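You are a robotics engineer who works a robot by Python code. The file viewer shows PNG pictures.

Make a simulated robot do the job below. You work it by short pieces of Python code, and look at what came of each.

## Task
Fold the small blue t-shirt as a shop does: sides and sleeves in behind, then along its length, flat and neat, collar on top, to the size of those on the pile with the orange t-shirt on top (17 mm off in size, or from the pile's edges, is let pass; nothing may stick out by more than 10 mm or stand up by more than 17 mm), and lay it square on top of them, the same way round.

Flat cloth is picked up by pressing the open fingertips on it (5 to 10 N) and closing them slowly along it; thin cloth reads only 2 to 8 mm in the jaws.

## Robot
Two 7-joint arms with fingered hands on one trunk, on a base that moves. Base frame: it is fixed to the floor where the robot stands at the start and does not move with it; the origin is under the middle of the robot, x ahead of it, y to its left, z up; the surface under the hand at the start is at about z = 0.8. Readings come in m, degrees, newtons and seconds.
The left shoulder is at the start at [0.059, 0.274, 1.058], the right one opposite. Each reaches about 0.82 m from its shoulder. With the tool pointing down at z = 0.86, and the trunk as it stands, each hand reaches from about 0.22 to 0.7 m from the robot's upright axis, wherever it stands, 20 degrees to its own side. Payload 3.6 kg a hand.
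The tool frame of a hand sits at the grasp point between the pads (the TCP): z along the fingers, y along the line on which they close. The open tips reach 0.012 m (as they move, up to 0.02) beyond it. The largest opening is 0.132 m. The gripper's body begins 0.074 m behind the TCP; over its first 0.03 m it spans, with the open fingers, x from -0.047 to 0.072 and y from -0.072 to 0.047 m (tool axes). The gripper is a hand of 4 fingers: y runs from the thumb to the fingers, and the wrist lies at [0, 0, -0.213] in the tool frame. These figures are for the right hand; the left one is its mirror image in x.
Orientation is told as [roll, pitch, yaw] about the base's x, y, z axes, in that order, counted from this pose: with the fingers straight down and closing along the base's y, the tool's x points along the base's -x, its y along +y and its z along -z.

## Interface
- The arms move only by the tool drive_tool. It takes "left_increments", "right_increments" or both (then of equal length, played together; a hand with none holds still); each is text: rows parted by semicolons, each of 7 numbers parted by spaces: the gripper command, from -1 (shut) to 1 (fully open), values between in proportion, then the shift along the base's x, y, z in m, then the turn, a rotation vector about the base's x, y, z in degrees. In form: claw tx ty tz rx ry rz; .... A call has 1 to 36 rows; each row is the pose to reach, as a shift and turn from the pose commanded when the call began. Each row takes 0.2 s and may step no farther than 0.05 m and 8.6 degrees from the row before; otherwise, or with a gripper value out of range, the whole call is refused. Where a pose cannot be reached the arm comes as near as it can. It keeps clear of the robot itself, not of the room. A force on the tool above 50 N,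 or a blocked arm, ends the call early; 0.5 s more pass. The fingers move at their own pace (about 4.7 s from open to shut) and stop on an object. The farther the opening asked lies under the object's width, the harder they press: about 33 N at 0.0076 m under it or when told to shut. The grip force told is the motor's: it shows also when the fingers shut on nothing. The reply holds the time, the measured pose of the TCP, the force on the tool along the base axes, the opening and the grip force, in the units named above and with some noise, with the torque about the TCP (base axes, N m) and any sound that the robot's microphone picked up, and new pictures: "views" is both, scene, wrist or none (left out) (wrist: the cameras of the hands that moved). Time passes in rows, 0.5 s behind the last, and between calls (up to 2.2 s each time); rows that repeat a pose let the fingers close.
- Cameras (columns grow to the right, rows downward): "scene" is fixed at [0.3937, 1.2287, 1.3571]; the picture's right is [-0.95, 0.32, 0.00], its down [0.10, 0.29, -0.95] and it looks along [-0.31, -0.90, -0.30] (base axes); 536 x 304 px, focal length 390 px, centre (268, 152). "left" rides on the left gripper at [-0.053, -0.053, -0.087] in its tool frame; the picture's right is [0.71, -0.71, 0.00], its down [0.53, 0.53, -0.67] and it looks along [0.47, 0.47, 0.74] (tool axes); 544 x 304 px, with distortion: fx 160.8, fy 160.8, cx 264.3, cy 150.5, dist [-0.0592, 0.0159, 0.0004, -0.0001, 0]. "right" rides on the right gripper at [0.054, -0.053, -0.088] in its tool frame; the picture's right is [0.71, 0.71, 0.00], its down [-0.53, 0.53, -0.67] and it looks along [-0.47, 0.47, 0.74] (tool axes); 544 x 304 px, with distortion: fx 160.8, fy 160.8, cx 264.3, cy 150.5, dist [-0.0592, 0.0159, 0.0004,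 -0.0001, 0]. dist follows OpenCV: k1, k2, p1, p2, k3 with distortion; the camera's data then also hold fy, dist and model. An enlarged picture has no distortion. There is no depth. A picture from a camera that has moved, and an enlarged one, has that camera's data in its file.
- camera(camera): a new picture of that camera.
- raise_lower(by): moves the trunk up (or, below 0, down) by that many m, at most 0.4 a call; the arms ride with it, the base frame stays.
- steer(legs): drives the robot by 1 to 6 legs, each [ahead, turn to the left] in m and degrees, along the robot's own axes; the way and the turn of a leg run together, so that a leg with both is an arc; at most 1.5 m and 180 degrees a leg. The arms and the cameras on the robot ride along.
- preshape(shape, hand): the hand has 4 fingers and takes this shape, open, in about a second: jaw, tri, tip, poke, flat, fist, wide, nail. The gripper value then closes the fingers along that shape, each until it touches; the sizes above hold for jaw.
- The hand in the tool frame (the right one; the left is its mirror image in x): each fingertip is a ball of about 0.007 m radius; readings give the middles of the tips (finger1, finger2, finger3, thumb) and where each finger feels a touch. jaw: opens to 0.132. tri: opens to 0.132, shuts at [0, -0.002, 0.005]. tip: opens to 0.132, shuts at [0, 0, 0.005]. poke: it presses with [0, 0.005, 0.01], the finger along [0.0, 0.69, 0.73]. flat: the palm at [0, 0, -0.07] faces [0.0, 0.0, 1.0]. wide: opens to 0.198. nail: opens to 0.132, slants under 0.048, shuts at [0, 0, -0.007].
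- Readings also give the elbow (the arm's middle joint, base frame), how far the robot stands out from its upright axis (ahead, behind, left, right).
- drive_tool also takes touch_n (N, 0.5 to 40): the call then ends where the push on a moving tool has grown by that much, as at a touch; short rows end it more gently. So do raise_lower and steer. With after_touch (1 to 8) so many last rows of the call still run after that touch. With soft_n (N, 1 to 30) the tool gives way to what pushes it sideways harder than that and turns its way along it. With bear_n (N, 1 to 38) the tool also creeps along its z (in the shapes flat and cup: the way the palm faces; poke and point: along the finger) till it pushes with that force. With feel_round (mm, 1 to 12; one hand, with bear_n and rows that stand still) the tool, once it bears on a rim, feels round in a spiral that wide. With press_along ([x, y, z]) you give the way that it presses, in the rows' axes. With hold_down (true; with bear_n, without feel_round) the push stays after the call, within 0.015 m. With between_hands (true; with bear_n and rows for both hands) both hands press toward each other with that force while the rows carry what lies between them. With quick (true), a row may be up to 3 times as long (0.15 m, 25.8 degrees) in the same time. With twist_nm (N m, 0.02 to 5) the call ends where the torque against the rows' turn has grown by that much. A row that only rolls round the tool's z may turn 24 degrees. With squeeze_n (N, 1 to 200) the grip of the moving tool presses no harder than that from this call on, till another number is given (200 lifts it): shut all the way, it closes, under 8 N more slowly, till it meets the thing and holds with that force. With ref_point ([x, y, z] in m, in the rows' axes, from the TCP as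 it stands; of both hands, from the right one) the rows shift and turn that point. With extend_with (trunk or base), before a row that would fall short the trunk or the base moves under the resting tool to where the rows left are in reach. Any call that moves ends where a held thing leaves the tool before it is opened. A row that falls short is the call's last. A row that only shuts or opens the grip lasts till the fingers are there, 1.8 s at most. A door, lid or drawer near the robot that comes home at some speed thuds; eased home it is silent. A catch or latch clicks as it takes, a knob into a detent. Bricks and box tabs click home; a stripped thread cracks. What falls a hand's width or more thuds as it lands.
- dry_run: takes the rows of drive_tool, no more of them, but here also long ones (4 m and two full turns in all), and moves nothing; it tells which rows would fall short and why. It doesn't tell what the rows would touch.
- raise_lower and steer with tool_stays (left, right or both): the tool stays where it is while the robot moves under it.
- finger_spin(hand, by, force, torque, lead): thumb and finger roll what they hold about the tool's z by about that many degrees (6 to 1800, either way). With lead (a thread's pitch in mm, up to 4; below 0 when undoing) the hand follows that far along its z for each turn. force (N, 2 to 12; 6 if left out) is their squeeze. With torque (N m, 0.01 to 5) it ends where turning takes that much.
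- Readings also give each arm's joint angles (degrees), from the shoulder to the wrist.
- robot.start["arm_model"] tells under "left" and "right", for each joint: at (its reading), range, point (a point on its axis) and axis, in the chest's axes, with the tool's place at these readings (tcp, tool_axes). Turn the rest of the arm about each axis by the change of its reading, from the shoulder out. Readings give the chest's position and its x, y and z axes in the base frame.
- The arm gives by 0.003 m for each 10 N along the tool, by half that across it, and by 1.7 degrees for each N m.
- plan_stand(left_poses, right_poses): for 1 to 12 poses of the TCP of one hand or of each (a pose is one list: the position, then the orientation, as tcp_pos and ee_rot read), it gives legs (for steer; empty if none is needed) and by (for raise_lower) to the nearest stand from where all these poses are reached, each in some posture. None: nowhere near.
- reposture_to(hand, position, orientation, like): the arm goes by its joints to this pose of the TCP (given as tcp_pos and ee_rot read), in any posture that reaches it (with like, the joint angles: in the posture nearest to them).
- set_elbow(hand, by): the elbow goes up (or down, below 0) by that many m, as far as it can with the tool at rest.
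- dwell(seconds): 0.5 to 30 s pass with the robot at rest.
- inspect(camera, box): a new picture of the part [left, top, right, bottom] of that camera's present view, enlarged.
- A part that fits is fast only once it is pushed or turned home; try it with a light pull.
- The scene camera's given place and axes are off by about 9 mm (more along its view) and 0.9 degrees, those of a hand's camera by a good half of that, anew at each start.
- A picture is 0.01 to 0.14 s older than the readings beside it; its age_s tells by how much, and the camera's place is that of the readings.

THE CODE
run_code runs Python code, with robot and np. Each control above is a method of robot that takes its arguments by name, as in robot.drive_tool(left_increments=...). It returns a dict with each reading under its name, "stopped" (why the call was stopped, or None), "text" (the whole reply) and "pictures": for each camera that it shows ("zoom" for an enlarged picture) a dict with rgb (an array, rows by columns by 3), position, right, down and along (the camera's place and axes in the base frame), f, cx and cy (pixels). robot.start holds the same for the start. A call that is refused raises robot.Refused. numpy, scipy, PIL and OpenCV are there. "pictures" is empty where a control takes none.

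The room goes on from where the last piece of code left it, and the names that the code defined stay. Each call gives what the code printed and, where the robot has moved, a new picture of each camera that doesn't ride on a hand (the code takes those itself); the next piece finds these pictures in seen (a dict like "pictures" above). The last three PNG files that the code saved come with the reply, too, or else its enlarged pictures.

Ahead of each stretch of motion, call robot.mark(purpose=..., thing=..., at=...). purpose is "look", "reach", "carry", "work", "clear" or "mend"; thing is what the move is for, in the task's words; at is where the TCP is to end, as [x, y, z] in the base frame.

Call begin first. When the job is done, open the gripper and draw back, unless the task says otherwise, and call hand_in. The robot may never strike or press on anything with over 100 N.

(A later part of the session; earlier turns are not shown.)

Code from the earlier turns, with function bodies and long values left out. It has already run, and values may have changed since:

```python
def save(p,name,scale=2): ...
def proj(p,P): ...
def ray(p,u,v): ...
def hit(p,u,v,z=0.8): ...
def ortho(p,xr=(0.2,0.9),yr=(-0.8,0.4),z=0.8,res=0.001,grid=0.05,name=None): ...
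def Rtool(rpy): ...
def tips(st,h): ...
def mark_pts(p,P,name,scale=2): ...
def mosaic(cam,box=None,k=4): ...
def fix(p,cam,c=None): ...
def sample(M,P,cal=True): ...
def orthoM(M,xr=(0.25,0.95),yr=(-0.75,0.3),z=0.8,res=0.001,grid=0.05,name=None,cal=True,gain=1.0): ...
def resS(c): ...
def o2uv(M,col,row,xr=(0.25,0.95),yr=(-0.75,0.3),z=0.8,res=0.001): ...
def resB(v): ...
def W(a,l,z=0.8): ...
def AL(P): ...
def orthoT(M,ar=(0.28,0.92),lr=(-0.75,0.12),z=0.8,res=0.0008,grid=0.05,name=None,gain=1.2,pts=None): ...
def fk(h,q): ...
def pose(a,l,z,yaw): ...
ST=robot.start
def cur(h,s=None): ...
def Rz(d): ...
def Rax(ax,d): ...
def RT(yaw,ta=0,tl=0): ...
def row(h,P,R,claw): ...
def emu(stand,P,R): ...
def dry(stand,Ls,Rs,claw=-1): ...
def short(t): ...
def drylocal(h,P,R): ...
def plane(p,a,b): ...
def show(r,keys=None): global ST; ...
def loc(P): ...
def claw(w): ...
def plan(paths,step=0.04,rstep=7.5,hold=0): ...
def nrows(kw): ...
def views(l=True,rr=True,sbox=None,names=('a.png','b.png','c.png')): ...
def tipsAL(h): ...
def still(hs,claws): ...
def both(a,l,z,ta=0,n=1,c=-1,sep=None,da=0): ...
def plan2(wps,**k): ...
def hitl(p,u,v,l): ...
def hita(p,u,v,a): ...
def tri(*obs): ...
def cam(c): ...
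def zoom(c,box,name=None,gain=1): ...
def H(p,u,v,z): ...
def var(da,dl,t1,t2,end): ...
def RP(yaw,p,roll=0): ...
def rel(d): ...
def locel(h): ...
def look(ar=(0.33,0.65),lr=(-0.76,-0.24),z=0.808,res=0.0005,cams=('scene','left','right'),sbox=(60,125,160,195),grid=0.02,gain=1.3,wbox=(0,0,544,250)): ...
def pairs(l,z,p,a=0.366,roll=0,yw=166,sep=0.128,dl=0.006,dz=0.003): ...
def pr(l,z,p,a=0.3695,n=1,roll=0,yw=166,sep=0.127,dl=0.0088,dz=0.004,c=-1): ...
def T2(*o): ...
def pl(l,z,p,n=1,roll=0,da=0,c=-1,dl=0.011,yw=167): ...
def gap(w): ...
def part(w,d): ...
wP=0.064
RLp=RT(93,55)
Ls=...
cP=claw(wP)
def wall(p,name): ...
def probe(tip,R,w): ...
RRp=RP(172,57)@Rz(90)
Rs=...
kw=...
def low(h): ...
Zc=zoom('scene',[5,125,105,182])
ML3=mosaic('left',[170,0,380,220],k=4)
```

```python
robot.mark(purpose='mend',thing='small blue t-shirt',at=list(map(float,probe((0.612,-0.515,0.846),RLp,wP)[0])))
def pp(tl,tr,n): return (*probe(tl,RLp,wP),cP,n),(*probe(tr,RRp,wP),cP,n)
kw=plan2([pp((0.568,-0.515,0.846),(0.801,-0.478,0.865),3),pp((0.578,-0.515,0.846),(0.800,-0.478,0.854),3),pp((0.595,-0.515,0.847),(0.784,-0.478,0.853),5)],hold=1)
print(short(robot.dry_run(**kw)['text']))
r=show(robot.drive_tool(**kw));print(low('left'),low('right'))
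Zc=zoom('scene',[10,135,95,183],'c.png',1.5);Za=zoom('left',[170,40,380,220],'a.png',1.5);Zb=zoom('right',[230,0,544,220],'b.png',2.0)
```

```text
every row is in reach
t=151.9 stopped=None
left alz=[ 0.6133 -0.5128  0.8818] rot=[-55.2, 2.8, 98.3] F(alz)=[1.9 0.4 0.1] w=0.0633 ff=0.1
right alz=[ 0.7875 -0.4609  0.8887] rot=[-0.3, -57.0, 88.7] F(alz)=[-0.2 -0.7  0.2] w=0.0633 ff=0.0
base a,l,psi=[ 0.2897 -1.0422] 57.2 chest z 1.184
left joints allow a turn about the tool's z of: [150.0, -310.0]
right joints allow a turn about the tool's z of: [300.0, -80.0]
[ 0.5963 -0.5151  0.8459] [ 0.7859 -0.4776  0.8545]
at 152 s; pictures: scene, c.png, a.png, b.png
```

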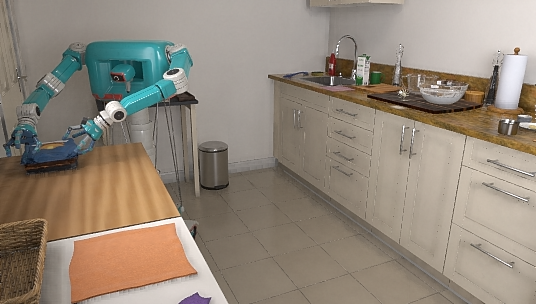

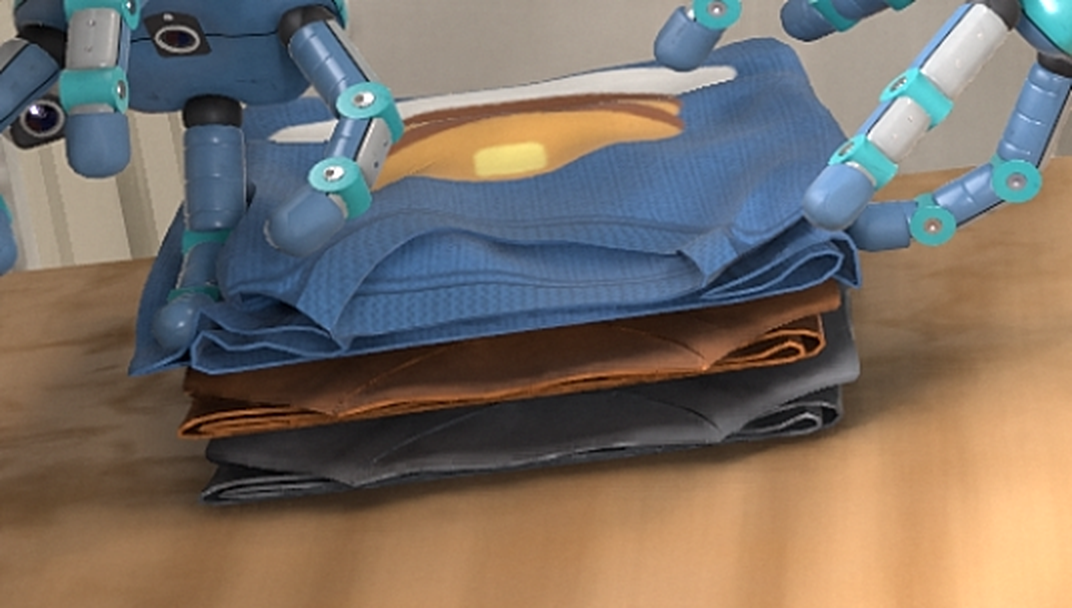

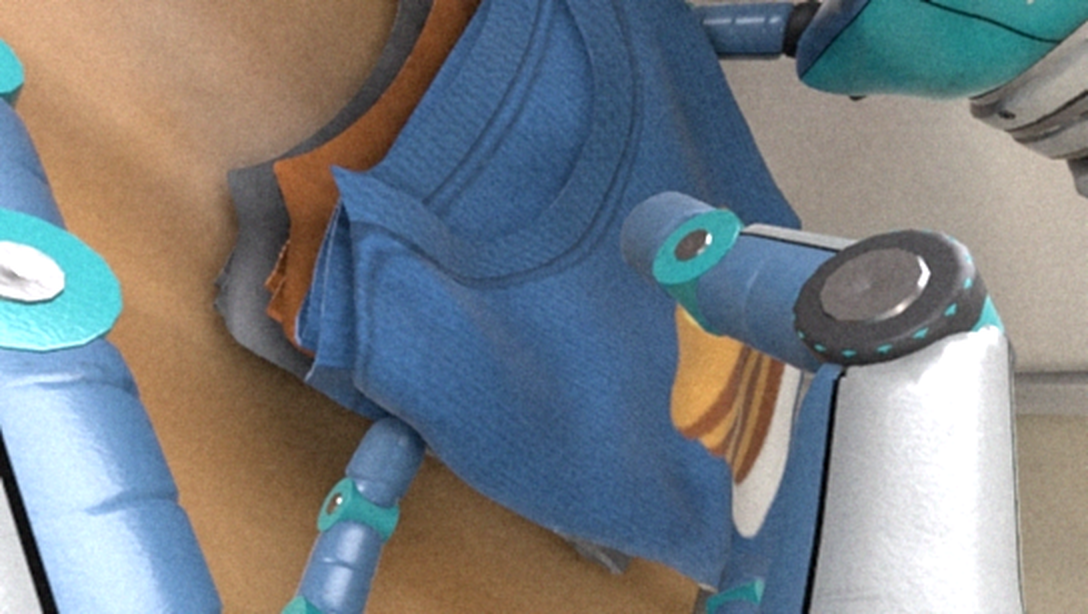

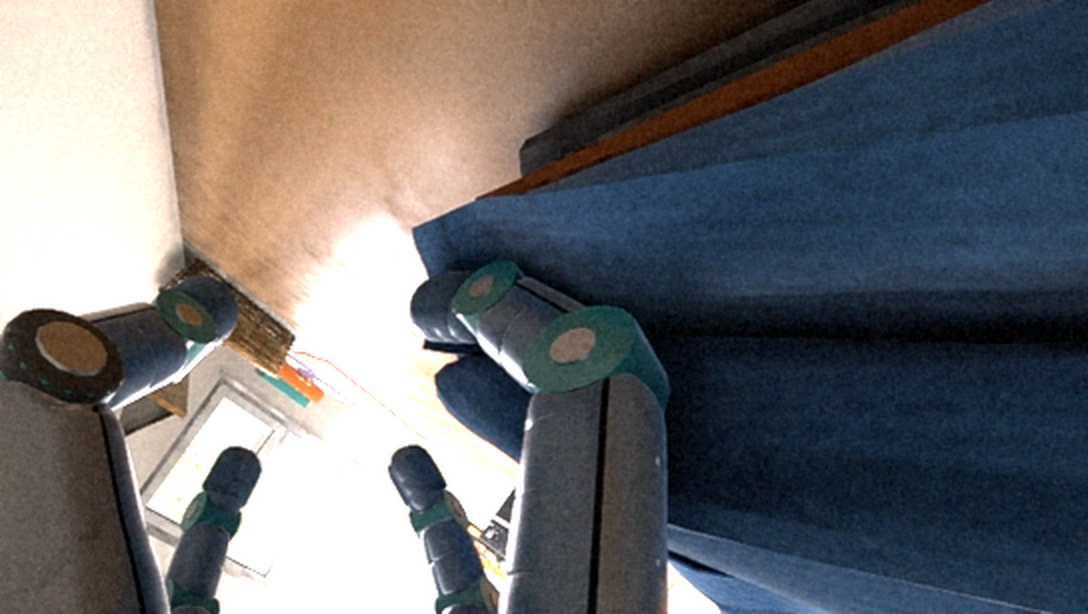

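```python
import inspect as _i
print(short(ST['text']) if 'text' in ST else ST.keys())
print(low('left'), low('right'))
views([10,135,95,183])
```

```text
t: 151.9 | left_tcp_pos: [0.6674, -0.4401, 0.8818] | left_ee_rot: [-55.2, 2.8, 98.3] | left_wrist_force: [1.8, 0.6, 0.1] | left_ft_torque: [-0.06, 0.16, -0.05] | left_grip_width: 0.0633 | left_finger_force: 0.1 | left_shape: tip | left_joint angles: [69.7, 31.6, -82.8, 67.5, -79.7, 15.8, -18.7] | left_elbow: [0.2359, -0.547, 1.107] | right_tcp_pos: [0.8346, -0.3688, 0.8887] | right_ee_rot: [-0.3, -57.0, 88.7] | right_wrist_force: [-0.1, -0.7, 0.2] | right_ft_torque: [0.06, -0.06, -0.03] | right_grip_width: 0.0633 | right_finger_force: 0.0 | right_shape: jaw | right_joint angles: [65.4, 10.9, -40.7, 28.2, 54.7, -23.8, -96.5] | right_elbow: [0.786, -0.8269, 1.0721] | left joints allow a turn about the tool's z of: [150.0, -310.0] | right joints allow a turn about the tool's z of: [300.0, -80.0] | trunk travel left (down, up): [-0.461, 0.215] | robot x, y, heading: [0.4058, -1.0027, 63.7] | stands out: [0.79, 0.26, 0.43, 0.35] | chest position: [0.4082, -1.0003, 1.184] | chest axes: [[0.4484, 0.8937, -0.0191], [-0.8938, 0.4484, 0.0002], [0.0087, 0.017, 0.9998]]
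[ 0.5963 -0.5151  0.8459] [ 0.7859 -0.4776  0.8545]
at 152 s; pictures: a.png, b.png
```

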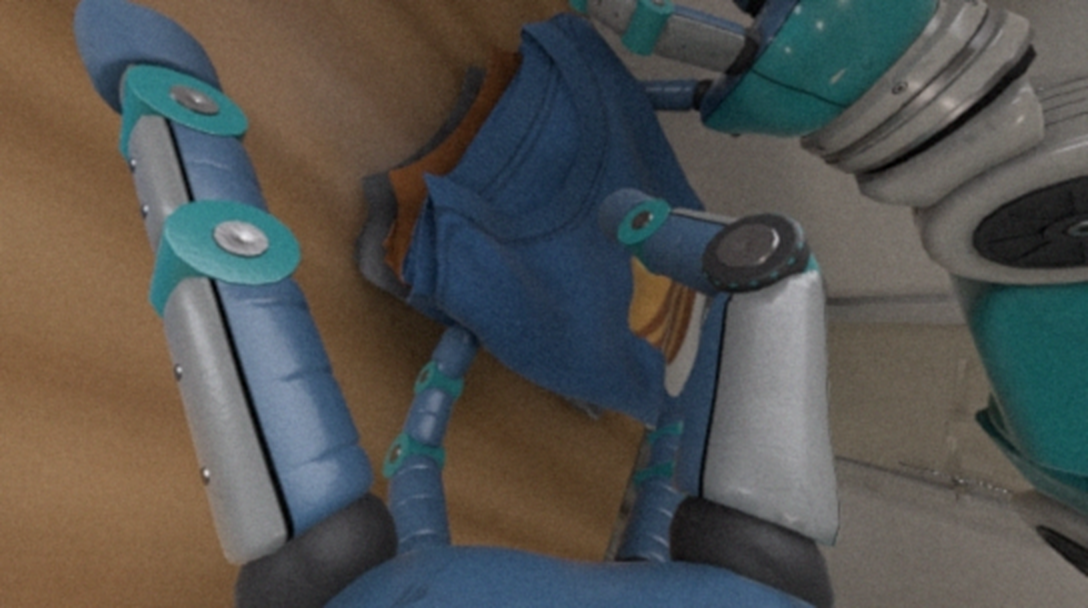

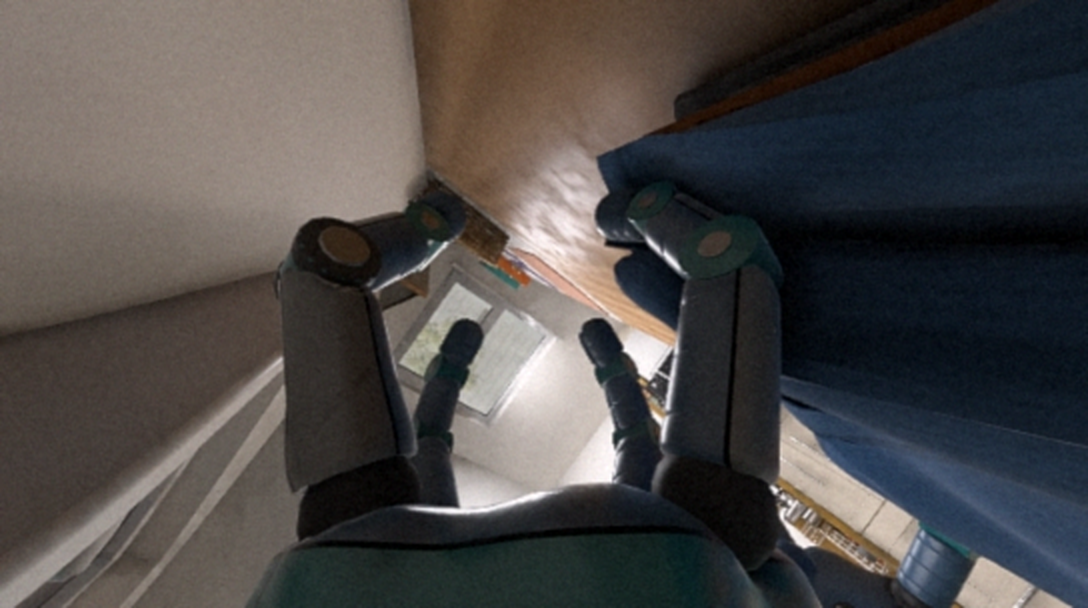

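```python
z=zoom('scene',[10,135,95,183],'a.png',1.6)
z2=zoom('right',[250,20,450,150],'b.png',2.2)
z3=zoom('left',[160,0,380,220],'c.png',1.5)
print(z['rgb'].shape,z2['rgb'].shape,z3['rgb'].shape)
```

```text
(304, 536, 3) (307, 544, 3) (307, 544, 3)
at 152 s; pictures: a.png, b.png, c.png
```

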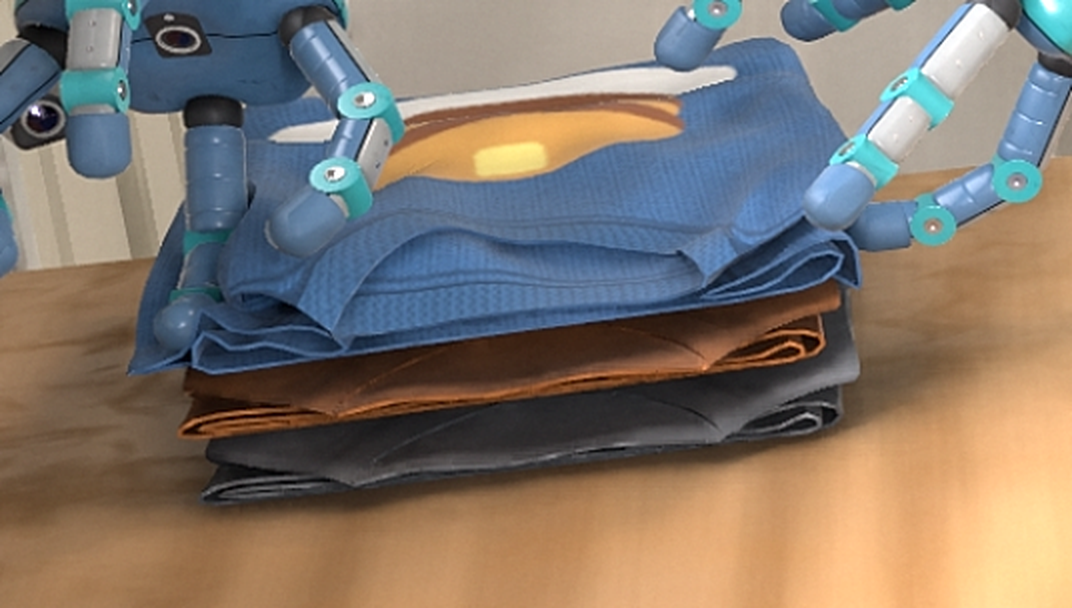

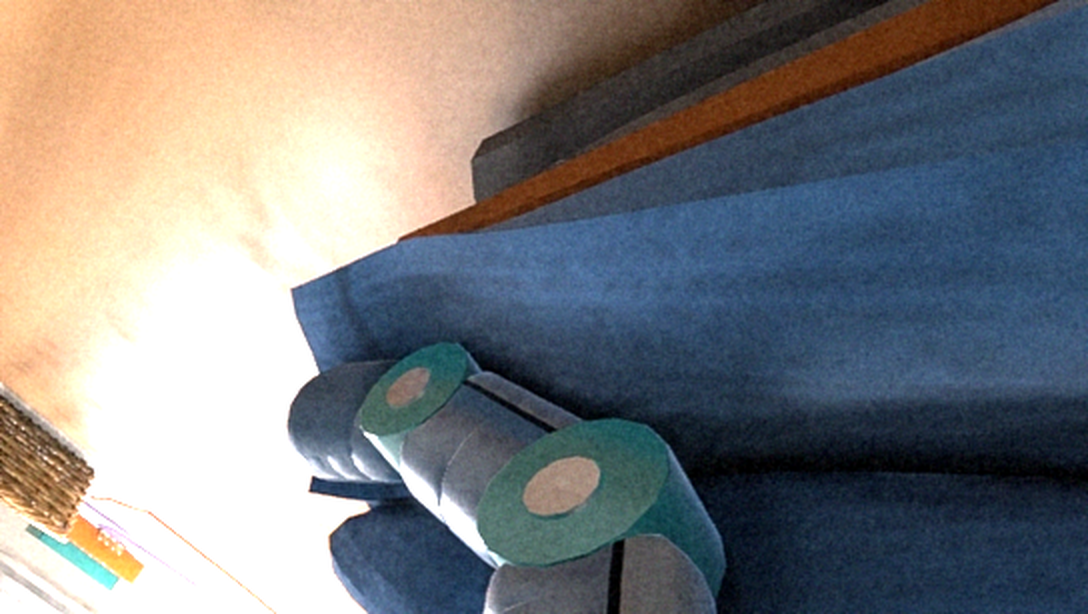

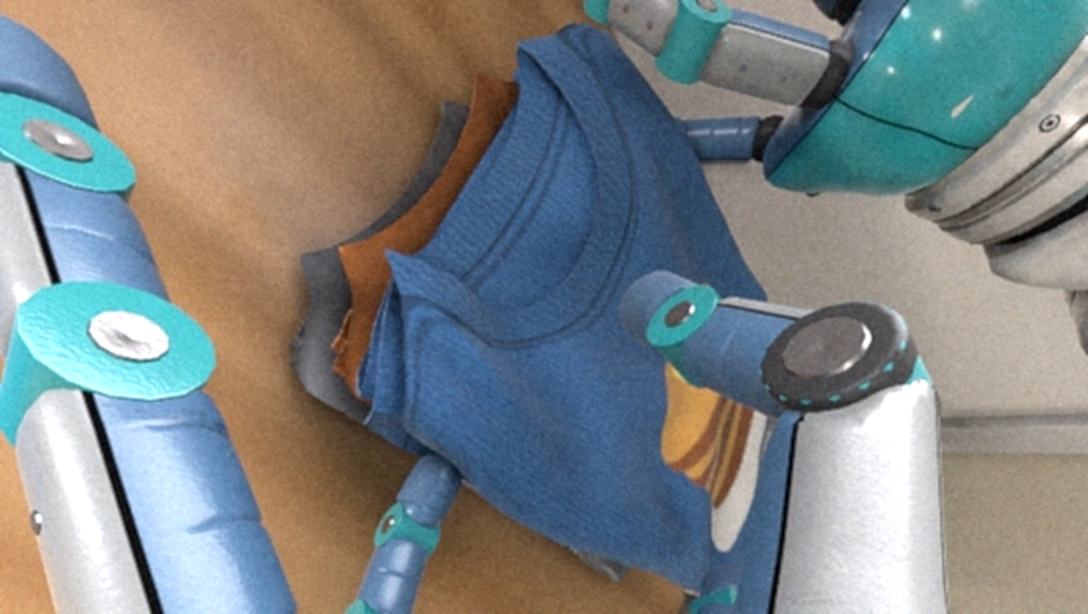

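```python
z=zoom('scene',[15,152,50,172],'a.png',1.7)
z2=zoom('scene',[55,143,90,163],'b.png',1.7)
for nm,(u,v) in dict(farcorner=(130,374),innerloop=(194,362),orangefar=(186,392),collarfar=(222,275),hemnear=(860,285),orangenear=(838,283)).items():
    zz=zoom('scene',[10,135,95,183]) if nm=='farcorner' else zz
    print(nm,hitl(zz,u/2,v/2,-0.46).round(4))
```

```text
farcorner [ 0.7937 -0.46    0.8472]
innerloop [ 0.7771 -0.46    0.8485]
orangefar [ 0.7806 -0.46    0.8396]
collarfar [ 0.7656 -0.46    0.8744]
hemnear [ 0.5968 -0.46    0.8473]
orangenear [ 0.6029 -0.46    0.8488]
at 152 s; pictures: a.png, b.png
```

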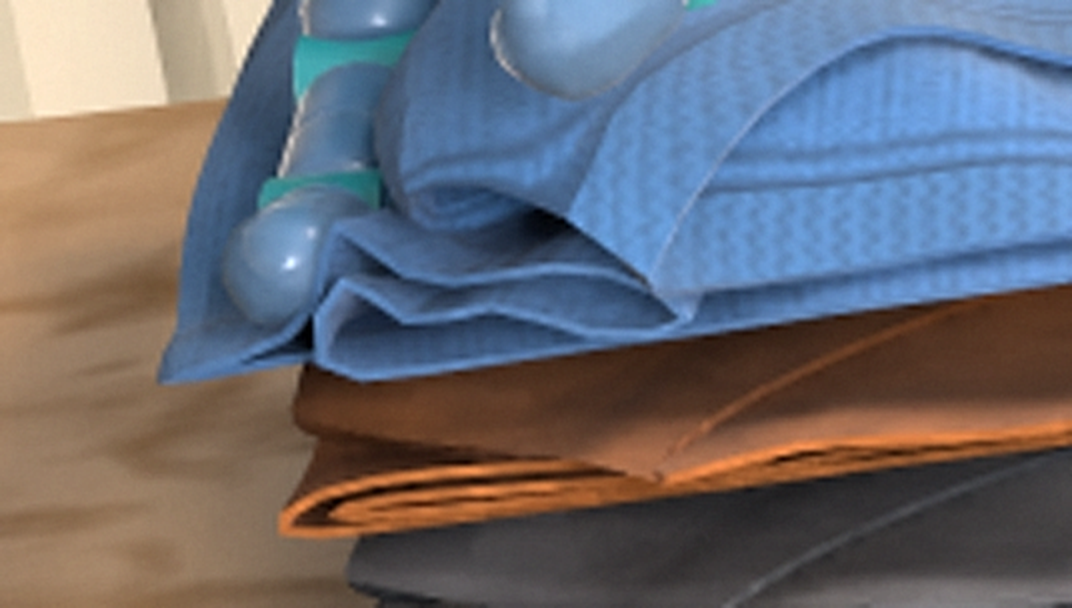

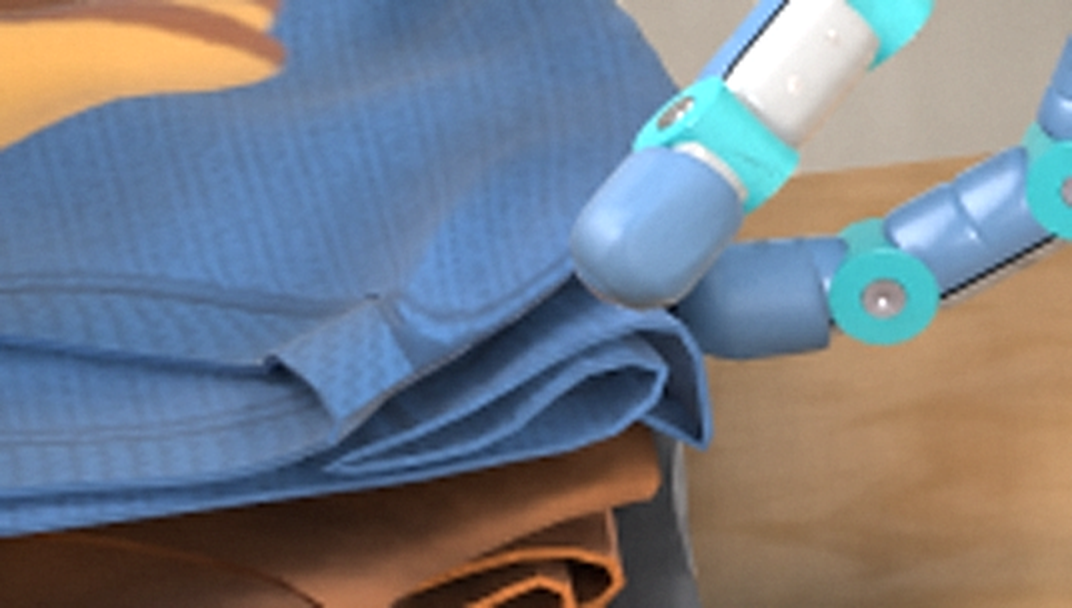

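```python
for nm,(u,v) in dict(tipfar=(337,343),tipnear=(703,287),seamfar=(352,348)).items():
    print(nm,hitl(zz,u/2,v/2,-0.46).round(4))
P,R=probe((0.769,-0.476,0.8535),RRp,wP)
kw=plan({'right':[(P,R,cP,5)]})
print(kw)
print(short(robot.dry_run(**kw)['text']))
robot.mark(purpose='mend',thing='small blue t-shirt',at=[float(x) for x in P])
r=show(robot.drive_tool(**kw))
print(low('right'))
z=zoom('scene',[10,135,95,183],'a.png',1.6)
z=zoom('scene',[15,152,50,172],'b.png',1.7)
z2=zoom('right',[250,20,450,150],'c.png',2.2)
```

```text
tipfar [ 0.7397 -0.46    0.8491]
tipnear [ 0.6402 -0.46    0.8528]
seamfar [ 0.7361 -0.46    0.8469]
{'right_increments': '-0.0303 -0.00324 -0.00001 0.00005 0.001 0.033 0.010;-0.0303 -0.00648 -0.00002 0.00009 0.002 0.065 0.021;-0.0303 -0.00973 -0.00003 0.00014 0.002 0.098 0.031;-0.0303 -0.01297 -0.00004 0.00019 0.003 0.131 0.041;-0.0303 -0.01621 -0.00005 0.00023 0.004 0.163 0.052'}
every row is in reach
t=153.6 stopped=None
left alz=[ 0.6128 -0.5125  0.8817] rot=[-55.2, 2.8, 98.3] F(alz)=[1.9 0.4 0.2] w=0.0633 ff=0.1
right alz=[ 0.7713 -0.4599  0.8889] rot=[-0.3, -57.0, 88.7] F(alz)=[ 0.2 -0.6  0.1] w=0.0633 ff=0.0
base a,l,psi=[ 0.2897 -1.0422] 57.2 chest z 1.184
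right joints allow a turn about the tool's z of: [270.0, -100.0]
[ 0.7692 -0.477   0.8536]
at 154 s; pictures: scene, a.png, b.png, c.png
```

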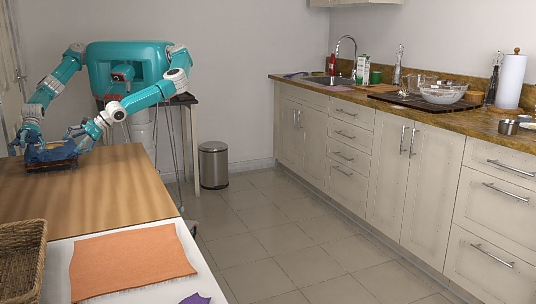

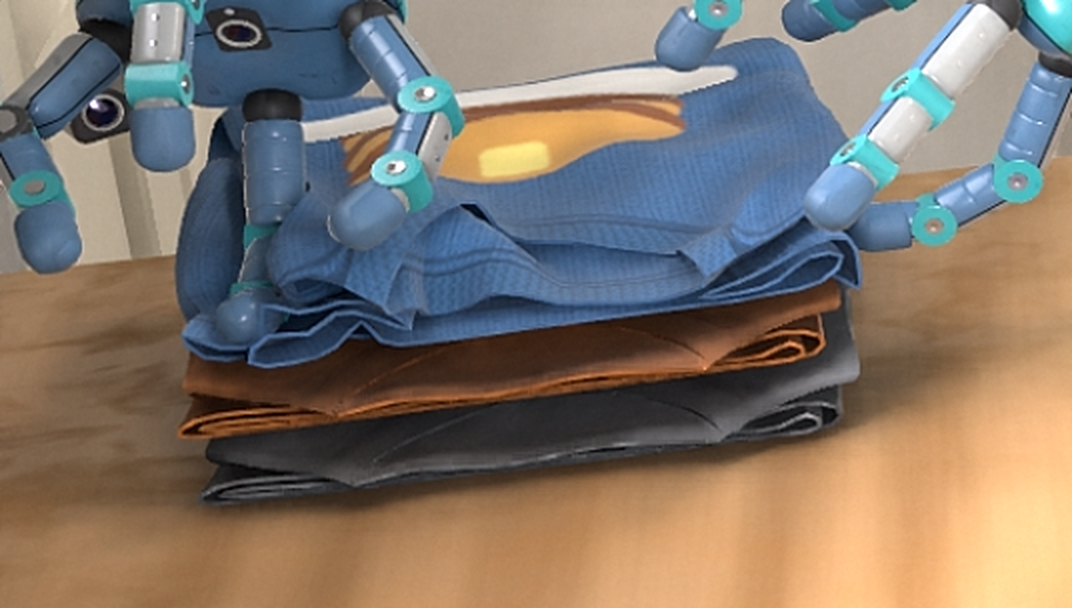

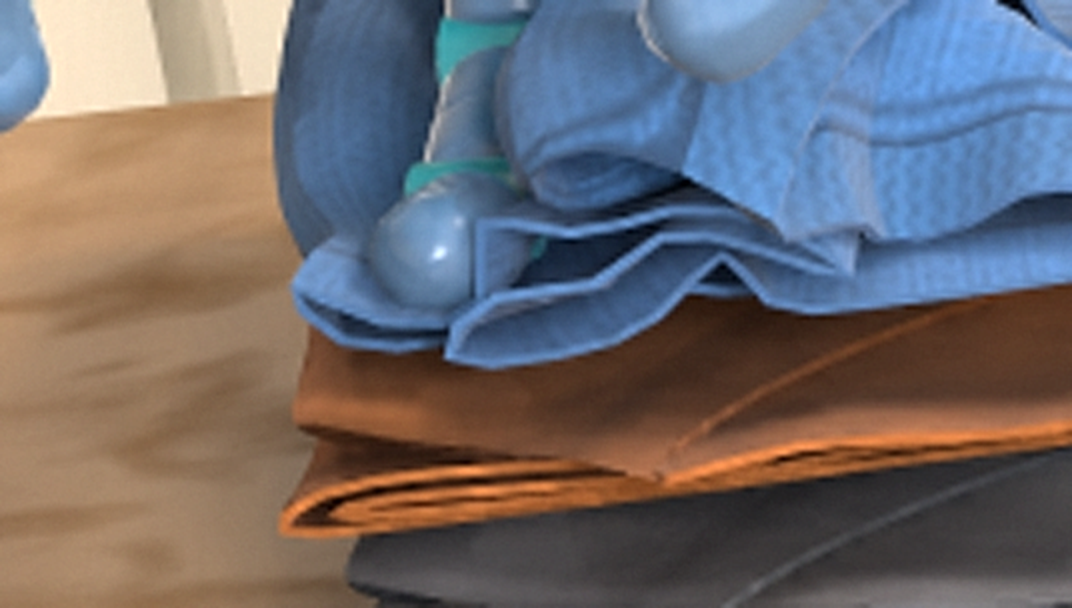

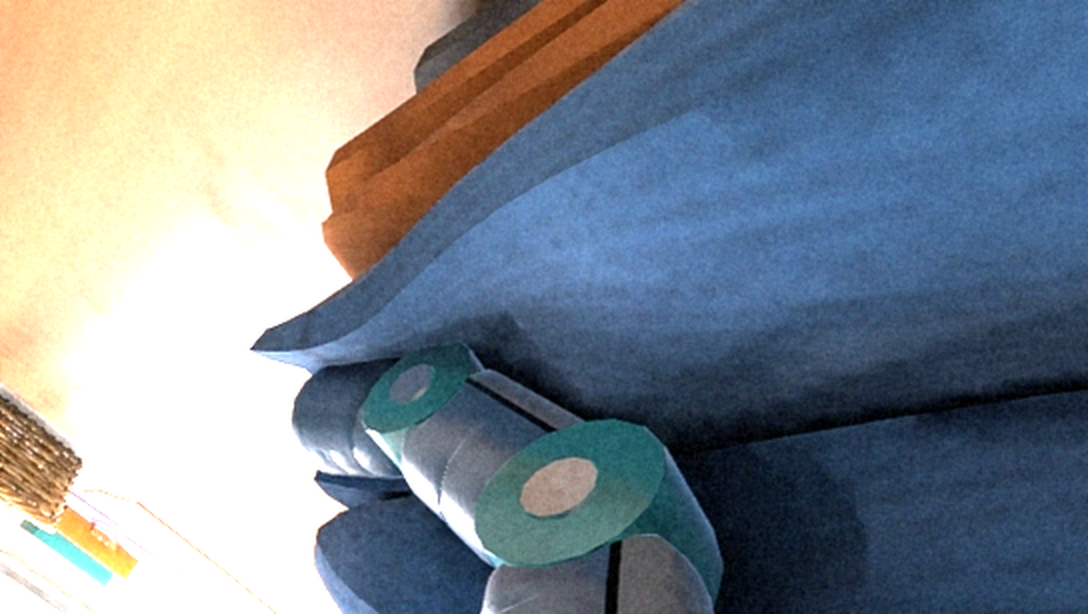

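```python
wps=[(*probe((0.772,-0.478,0.860),RRp,wP),cP,2),(*probe((0.779,-0.482,0.878),RRp,wP),cP,3),(*probe((0.781,-0.487,0.897),RRp,wP),cP,2)]
kw=plan({'right':wps})
print(short(robot.dry_run(**kw)['text']))
robot.mark(purpose='mend',thing='small blue t-shirt',at=[float(x) for x in wps[-1][0]])
r=show(robot.drive_tool(**kw))
print(low('right'))
zz=zoom('scene',[10,135,95,183],'a.png',1.6)
z=zoom('scene',[15,152,50,172],'b.png',1.7)
z2=zoom('right',[250,0,544,200],'c.png',2.2)
```

```text
every row is in reach
t=155.9 stopped=None
left alz=[ 0.6129 -0.5126  0.8817] rot=[-55.2, 2.8, 98.3] F(alz)=[1.7 0.6 0.2] w=0.0633 ff=0.0
right alz=[ 0.7832 -0.4701  0.9325] rot=[0.9, -56.6, 87.7] F(alz)=[-0.5 -0.8 -0.2] w=0.0633 ff=0.1
base a,l,psi=[ 0.2897 -1.0422] 57.2 chest z 1.184
right joints allow a turn about the tool's z of: [230.0, -310.0]
[ 0.7807 -0.4874  0.8974]
at 156 s; pictures: scene, a.png, b.png, c.png
```

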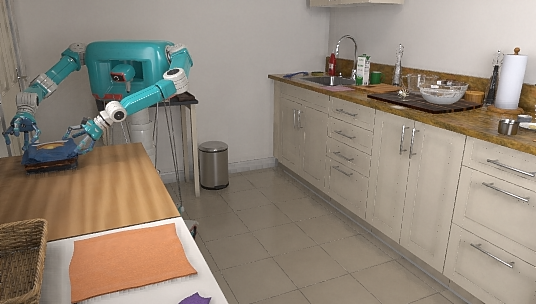

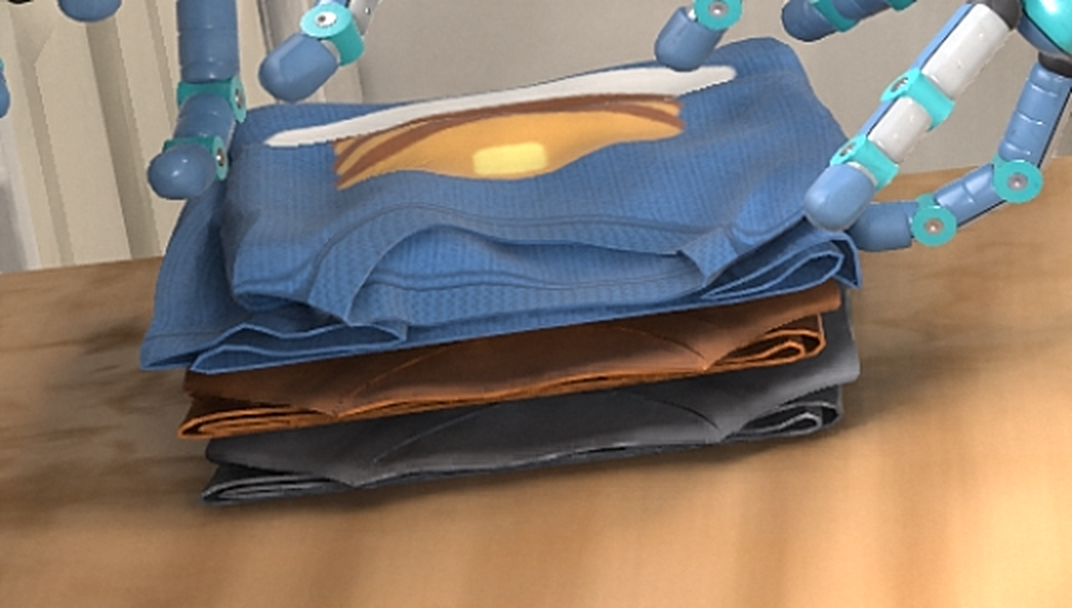

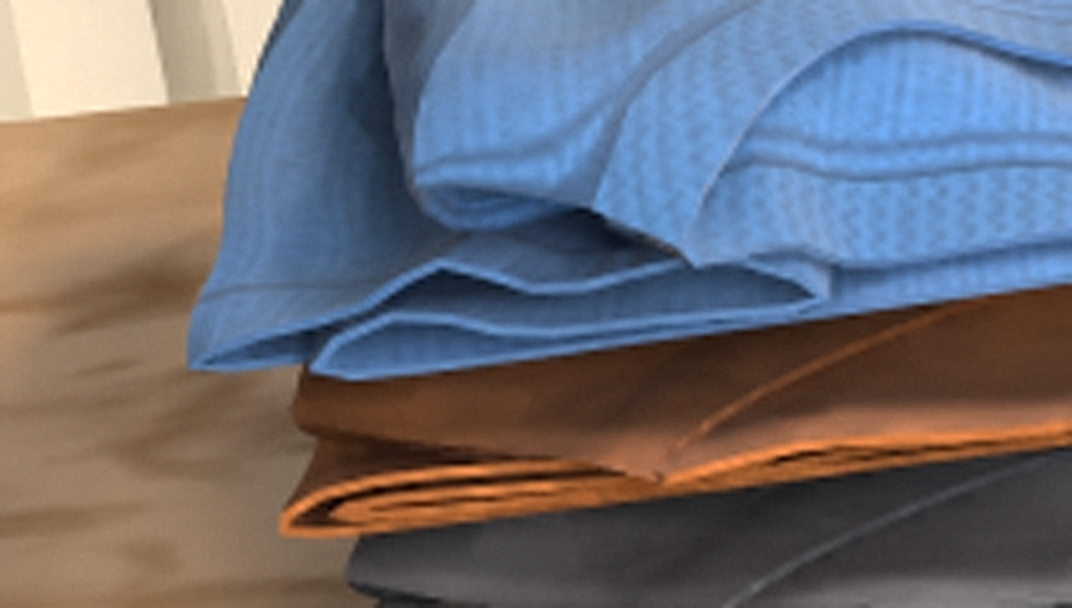

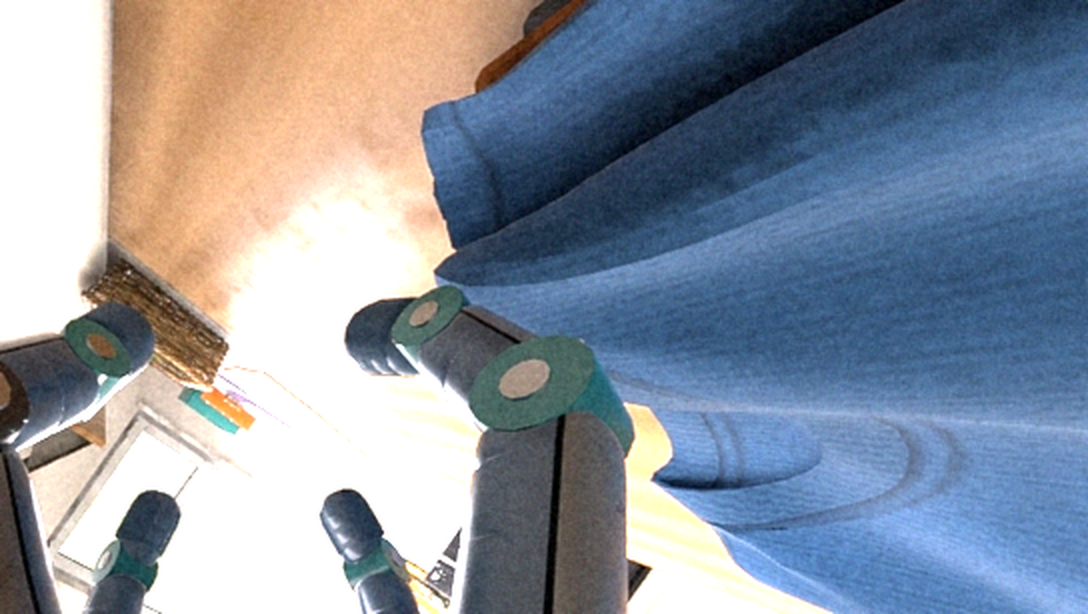

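```python
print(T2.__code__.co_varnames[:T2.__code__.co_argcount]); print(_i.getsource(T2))
print('hem far corner',T2(z,(190,368),z2,(424,112)) if True else None)
```

```text
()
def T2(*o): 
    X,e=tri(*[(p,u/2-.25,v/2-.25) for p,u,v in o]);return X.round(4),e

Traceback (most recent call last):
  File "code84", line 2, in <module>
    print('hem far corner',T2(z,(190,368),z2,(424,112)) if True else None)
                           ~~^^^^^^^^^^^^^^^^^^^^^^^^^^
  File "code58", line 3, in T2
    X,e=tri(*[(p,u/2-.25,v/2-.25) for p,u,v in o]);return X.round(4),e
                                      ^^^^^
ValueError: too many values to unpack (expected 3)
at 156 s; pictures: none, as the robot has not moved
```

```python
print('hem far corner',T2((z,190,368),(z2,424,112)))
print('orange far corner',T2((z,292,415),(z2,478,78)),T2((z,280,525),(z2,478,78)))
print('collar far shoulder',T2((z,412,185),(z2,436,272)))
for nm,(u,v,l) in dict(hemfar=(140,366,-0.46),hemfar2=(160,270,-0.53),hemfar3=(185,215,-0.58),colfar=(230,290,-0.475),colfar2=(222,230,-0.53),colfar3=(228,170,-0.58),colfar4=(240,115,-0.65),ruck=(247,322,-0.46),arch=(430,205,-0.50),tipfar=(352,323,-0.46),tipnear=(703,287,-0.465),colnear=(838,130,-0.56),ofar=(180,432,-0.452)).items():
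    print(nm,hitl(zz,u/2,v/2,l).round(4))
M=look(ar=(0.56,0.84),lr=(-0.72,-0.40),z=0.85,res=0.0004,sbox=(10,130,100,180),gain=1.6,cams=('scene','left','right'),wbox=(0,0,544,304))
```

```text
hem far corner (array([ 0.7957, -0.4722,  0.8446]), [0.0028, 0.0028])
orange far corner (array([ 0.7892, -0.4783,  0.8346]), [0.005, 0.005]) (array([ 0.7887, -0.4678,  0.8242]), [0.0026, 0.0026])
collar far shoulder (array([ 0.7671, -0.4672,  0.8656]), [0.0023, 0.0023])
hemfar [ 0.7908 -0.46    0.8493]
hemfar2 [ 0.7915 -0.53    0.858 ]
hemfar3 [ 0.7894 -0.58    0.8607]
colfar [ 0.7665 -0.475   0.8651]
colfar2 [ 0.7732 -0.53    0.8685]
colfar3 [ 0.7754 -0.58    0.8739]
colfar4 [ 0.7787 -0.65    0.8732]
ruck [ 0.7616 -0.46    0.859 ]
arch [ 0.7132 -0.5     0.8775]
tipfar [ 0.7348 -0.46    0.8547]
tipnear [ 0.6405 -0.465   0.8513]
colnear [ 0.6001 -0.56    0.8705]
ofar [ 0.7829 -0.452   0.8299]
at 156 s; pictures: a.png, b.png, c.png
```

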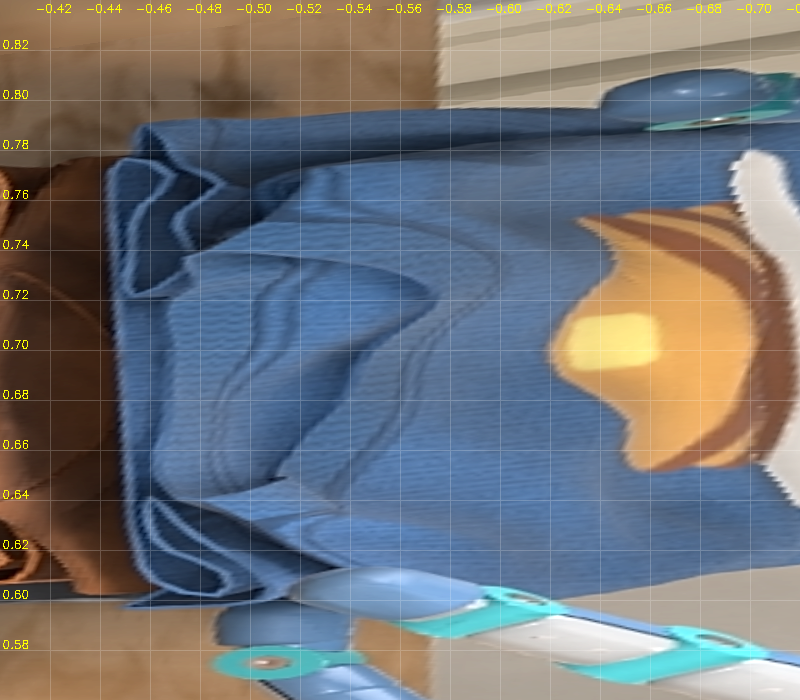

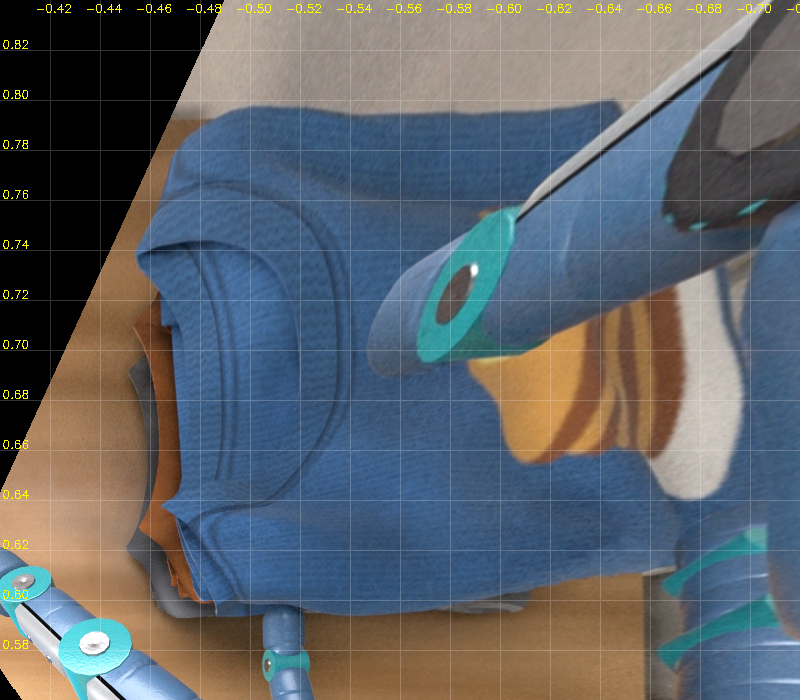

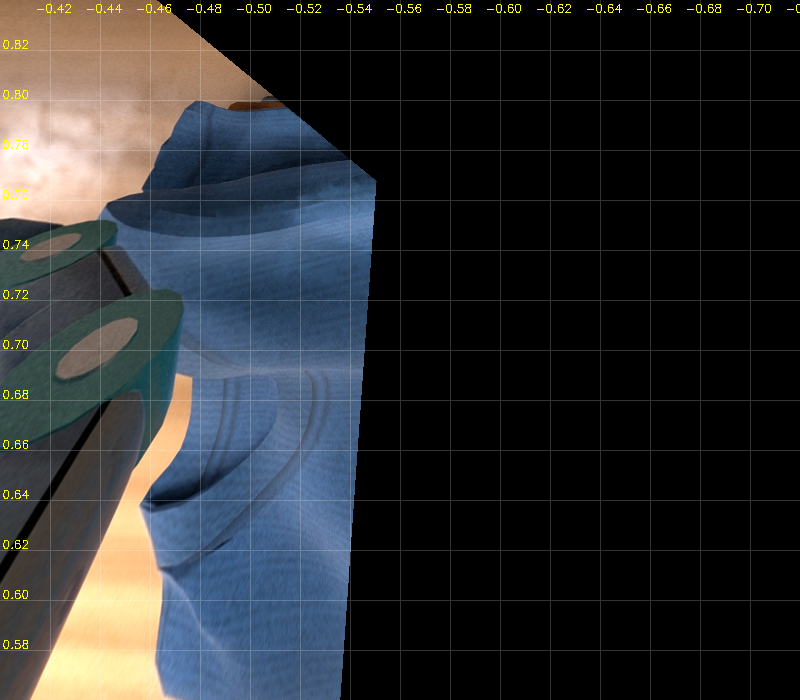

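```python
wps=[(*probe((0.605,-0.512,0.8485),RLp,wP),cP,3),(*probe((0.616,-0.507,0.850),RLp,wP),cP,3)]
kw=plan({'left':wps})
print(short(robot.dry_run(**kw)['text']))
robot.mark(purpose='mend',thing='small blue t-shirt',at=[float(x) for x in wps[-1][0]])
r=show(robot.drive_tool(**kw))
print(low('left'))
zz=zoom('scene',[10,135,95,183],'a.png',1.6)
z=zoom('scene',[55,143,90,163],'b.png',1.7)
z3=zoom('left',[160,0,380,220],'c.png',1.5)
```

```text
every row is in reach
t=157.4 stopped=None
left alz=[ 0.6337 -0.5044  0.8843] rot=[-54.9, 2.2, 98.4] F(alz)=[1.8 0.8 0.5] w=0.0633 ff=0.1
right alz=[ 0.7826 -0.47    0.9319] rot=[0.9, -56.6, 87.7] F(alz)=[-0.7 -0.7 -0.4] w=0.0633 ff=0.0
base a,l,psi=[ 0.2897 -1.0422] 57.2 chest z 1.184
left joints allow a turn about the tool's z of: [140.0, -300.0]
[ 0.6165 -0.5063  0.8484]
at 158 s; pictures: scene, a.png, b.png, c.png
```

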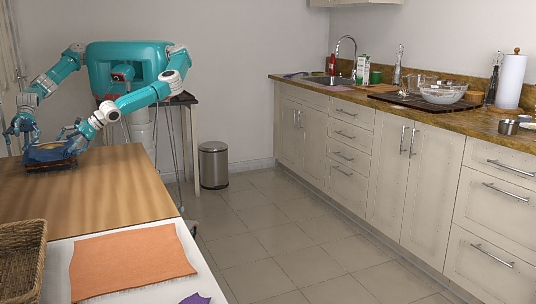

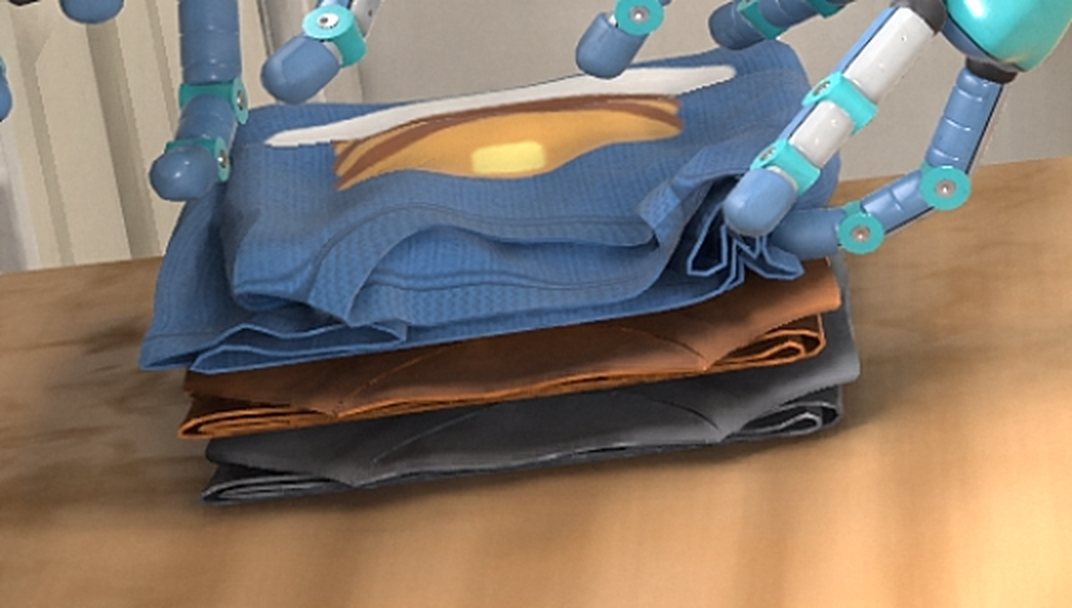

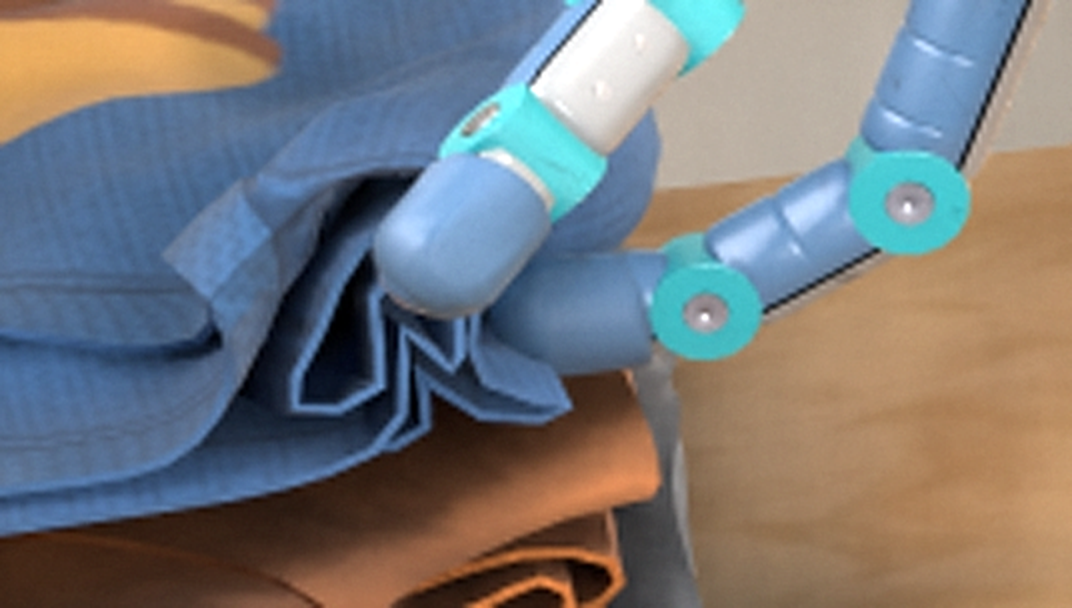

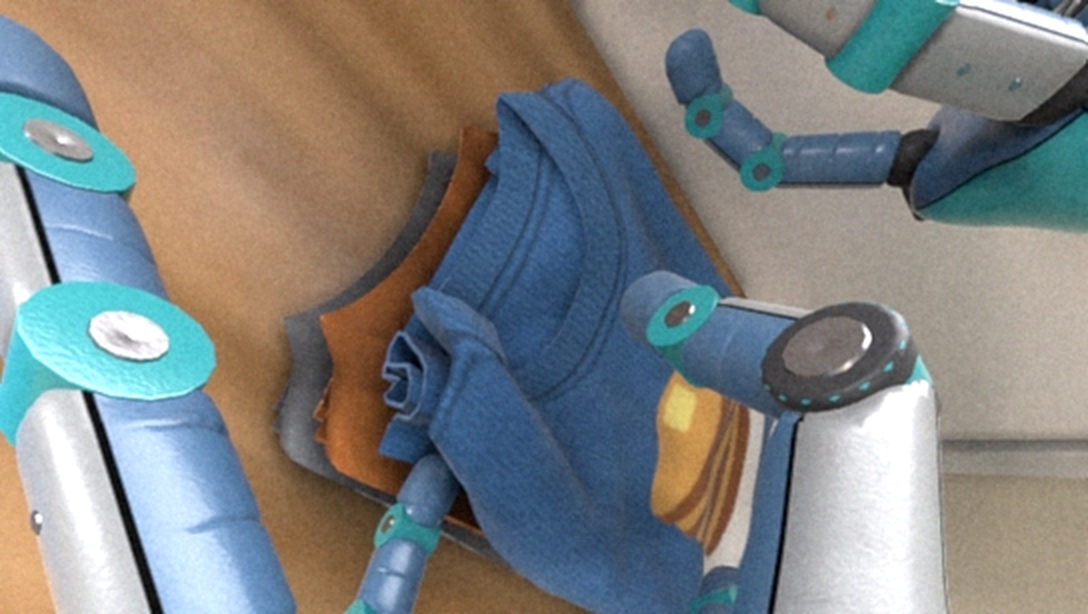

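```python
wps=[(*probe((0.600,-0.507,0.851),RLp,wP),cP,4),(*probe((0.578,-0.507,0.853),RLp,wP),cP,4),(*probe((0.562,-0.507,0.858),RLp,wP),cP,2)]
kw=plan({'left':wps})
print(short(robot.dry_run(**kw)['text']))
robot.mark(purpose='mend',thing='small blue t-shirt',at=[float(x) for x in wps[-1][0]])
r=show(robot.drive_tool(**kw))
print(low('left'))
zz=zoom('scene',[10,135,95,183],'a.png',1.6)
z=zoom('scene',[55,143,90,163],'b.png',1.7)
z3=zoom('left',[160,0,380,220],'c.png',1.5)
```

```text
every row is in reach
t=162.7 stopped=None
left alz=[ 0.5807 -0.5052  0.8927] rot=[-54.9, 2.2, 97.8] F(alz)=[2.5 0.4 0.6] w=0.0633 ff=0.0
right alz=[ 0.7827 -0.47    0.9319] rot=[0.9, -56.6, 87.7] F(alz)=[-0.5 -0.7 -0.3] w=0.0633 ff=0.0
base a,l,psi=[ 0.2897 -1.0422] 57.2 chest z 1.184
left joints allow a turn about the tool's z of: [150.0, -320.0]
[ 0.5635 -0.507   0.8568]
at 163 s; pictures: scene, a.png, b.png, c.png
```

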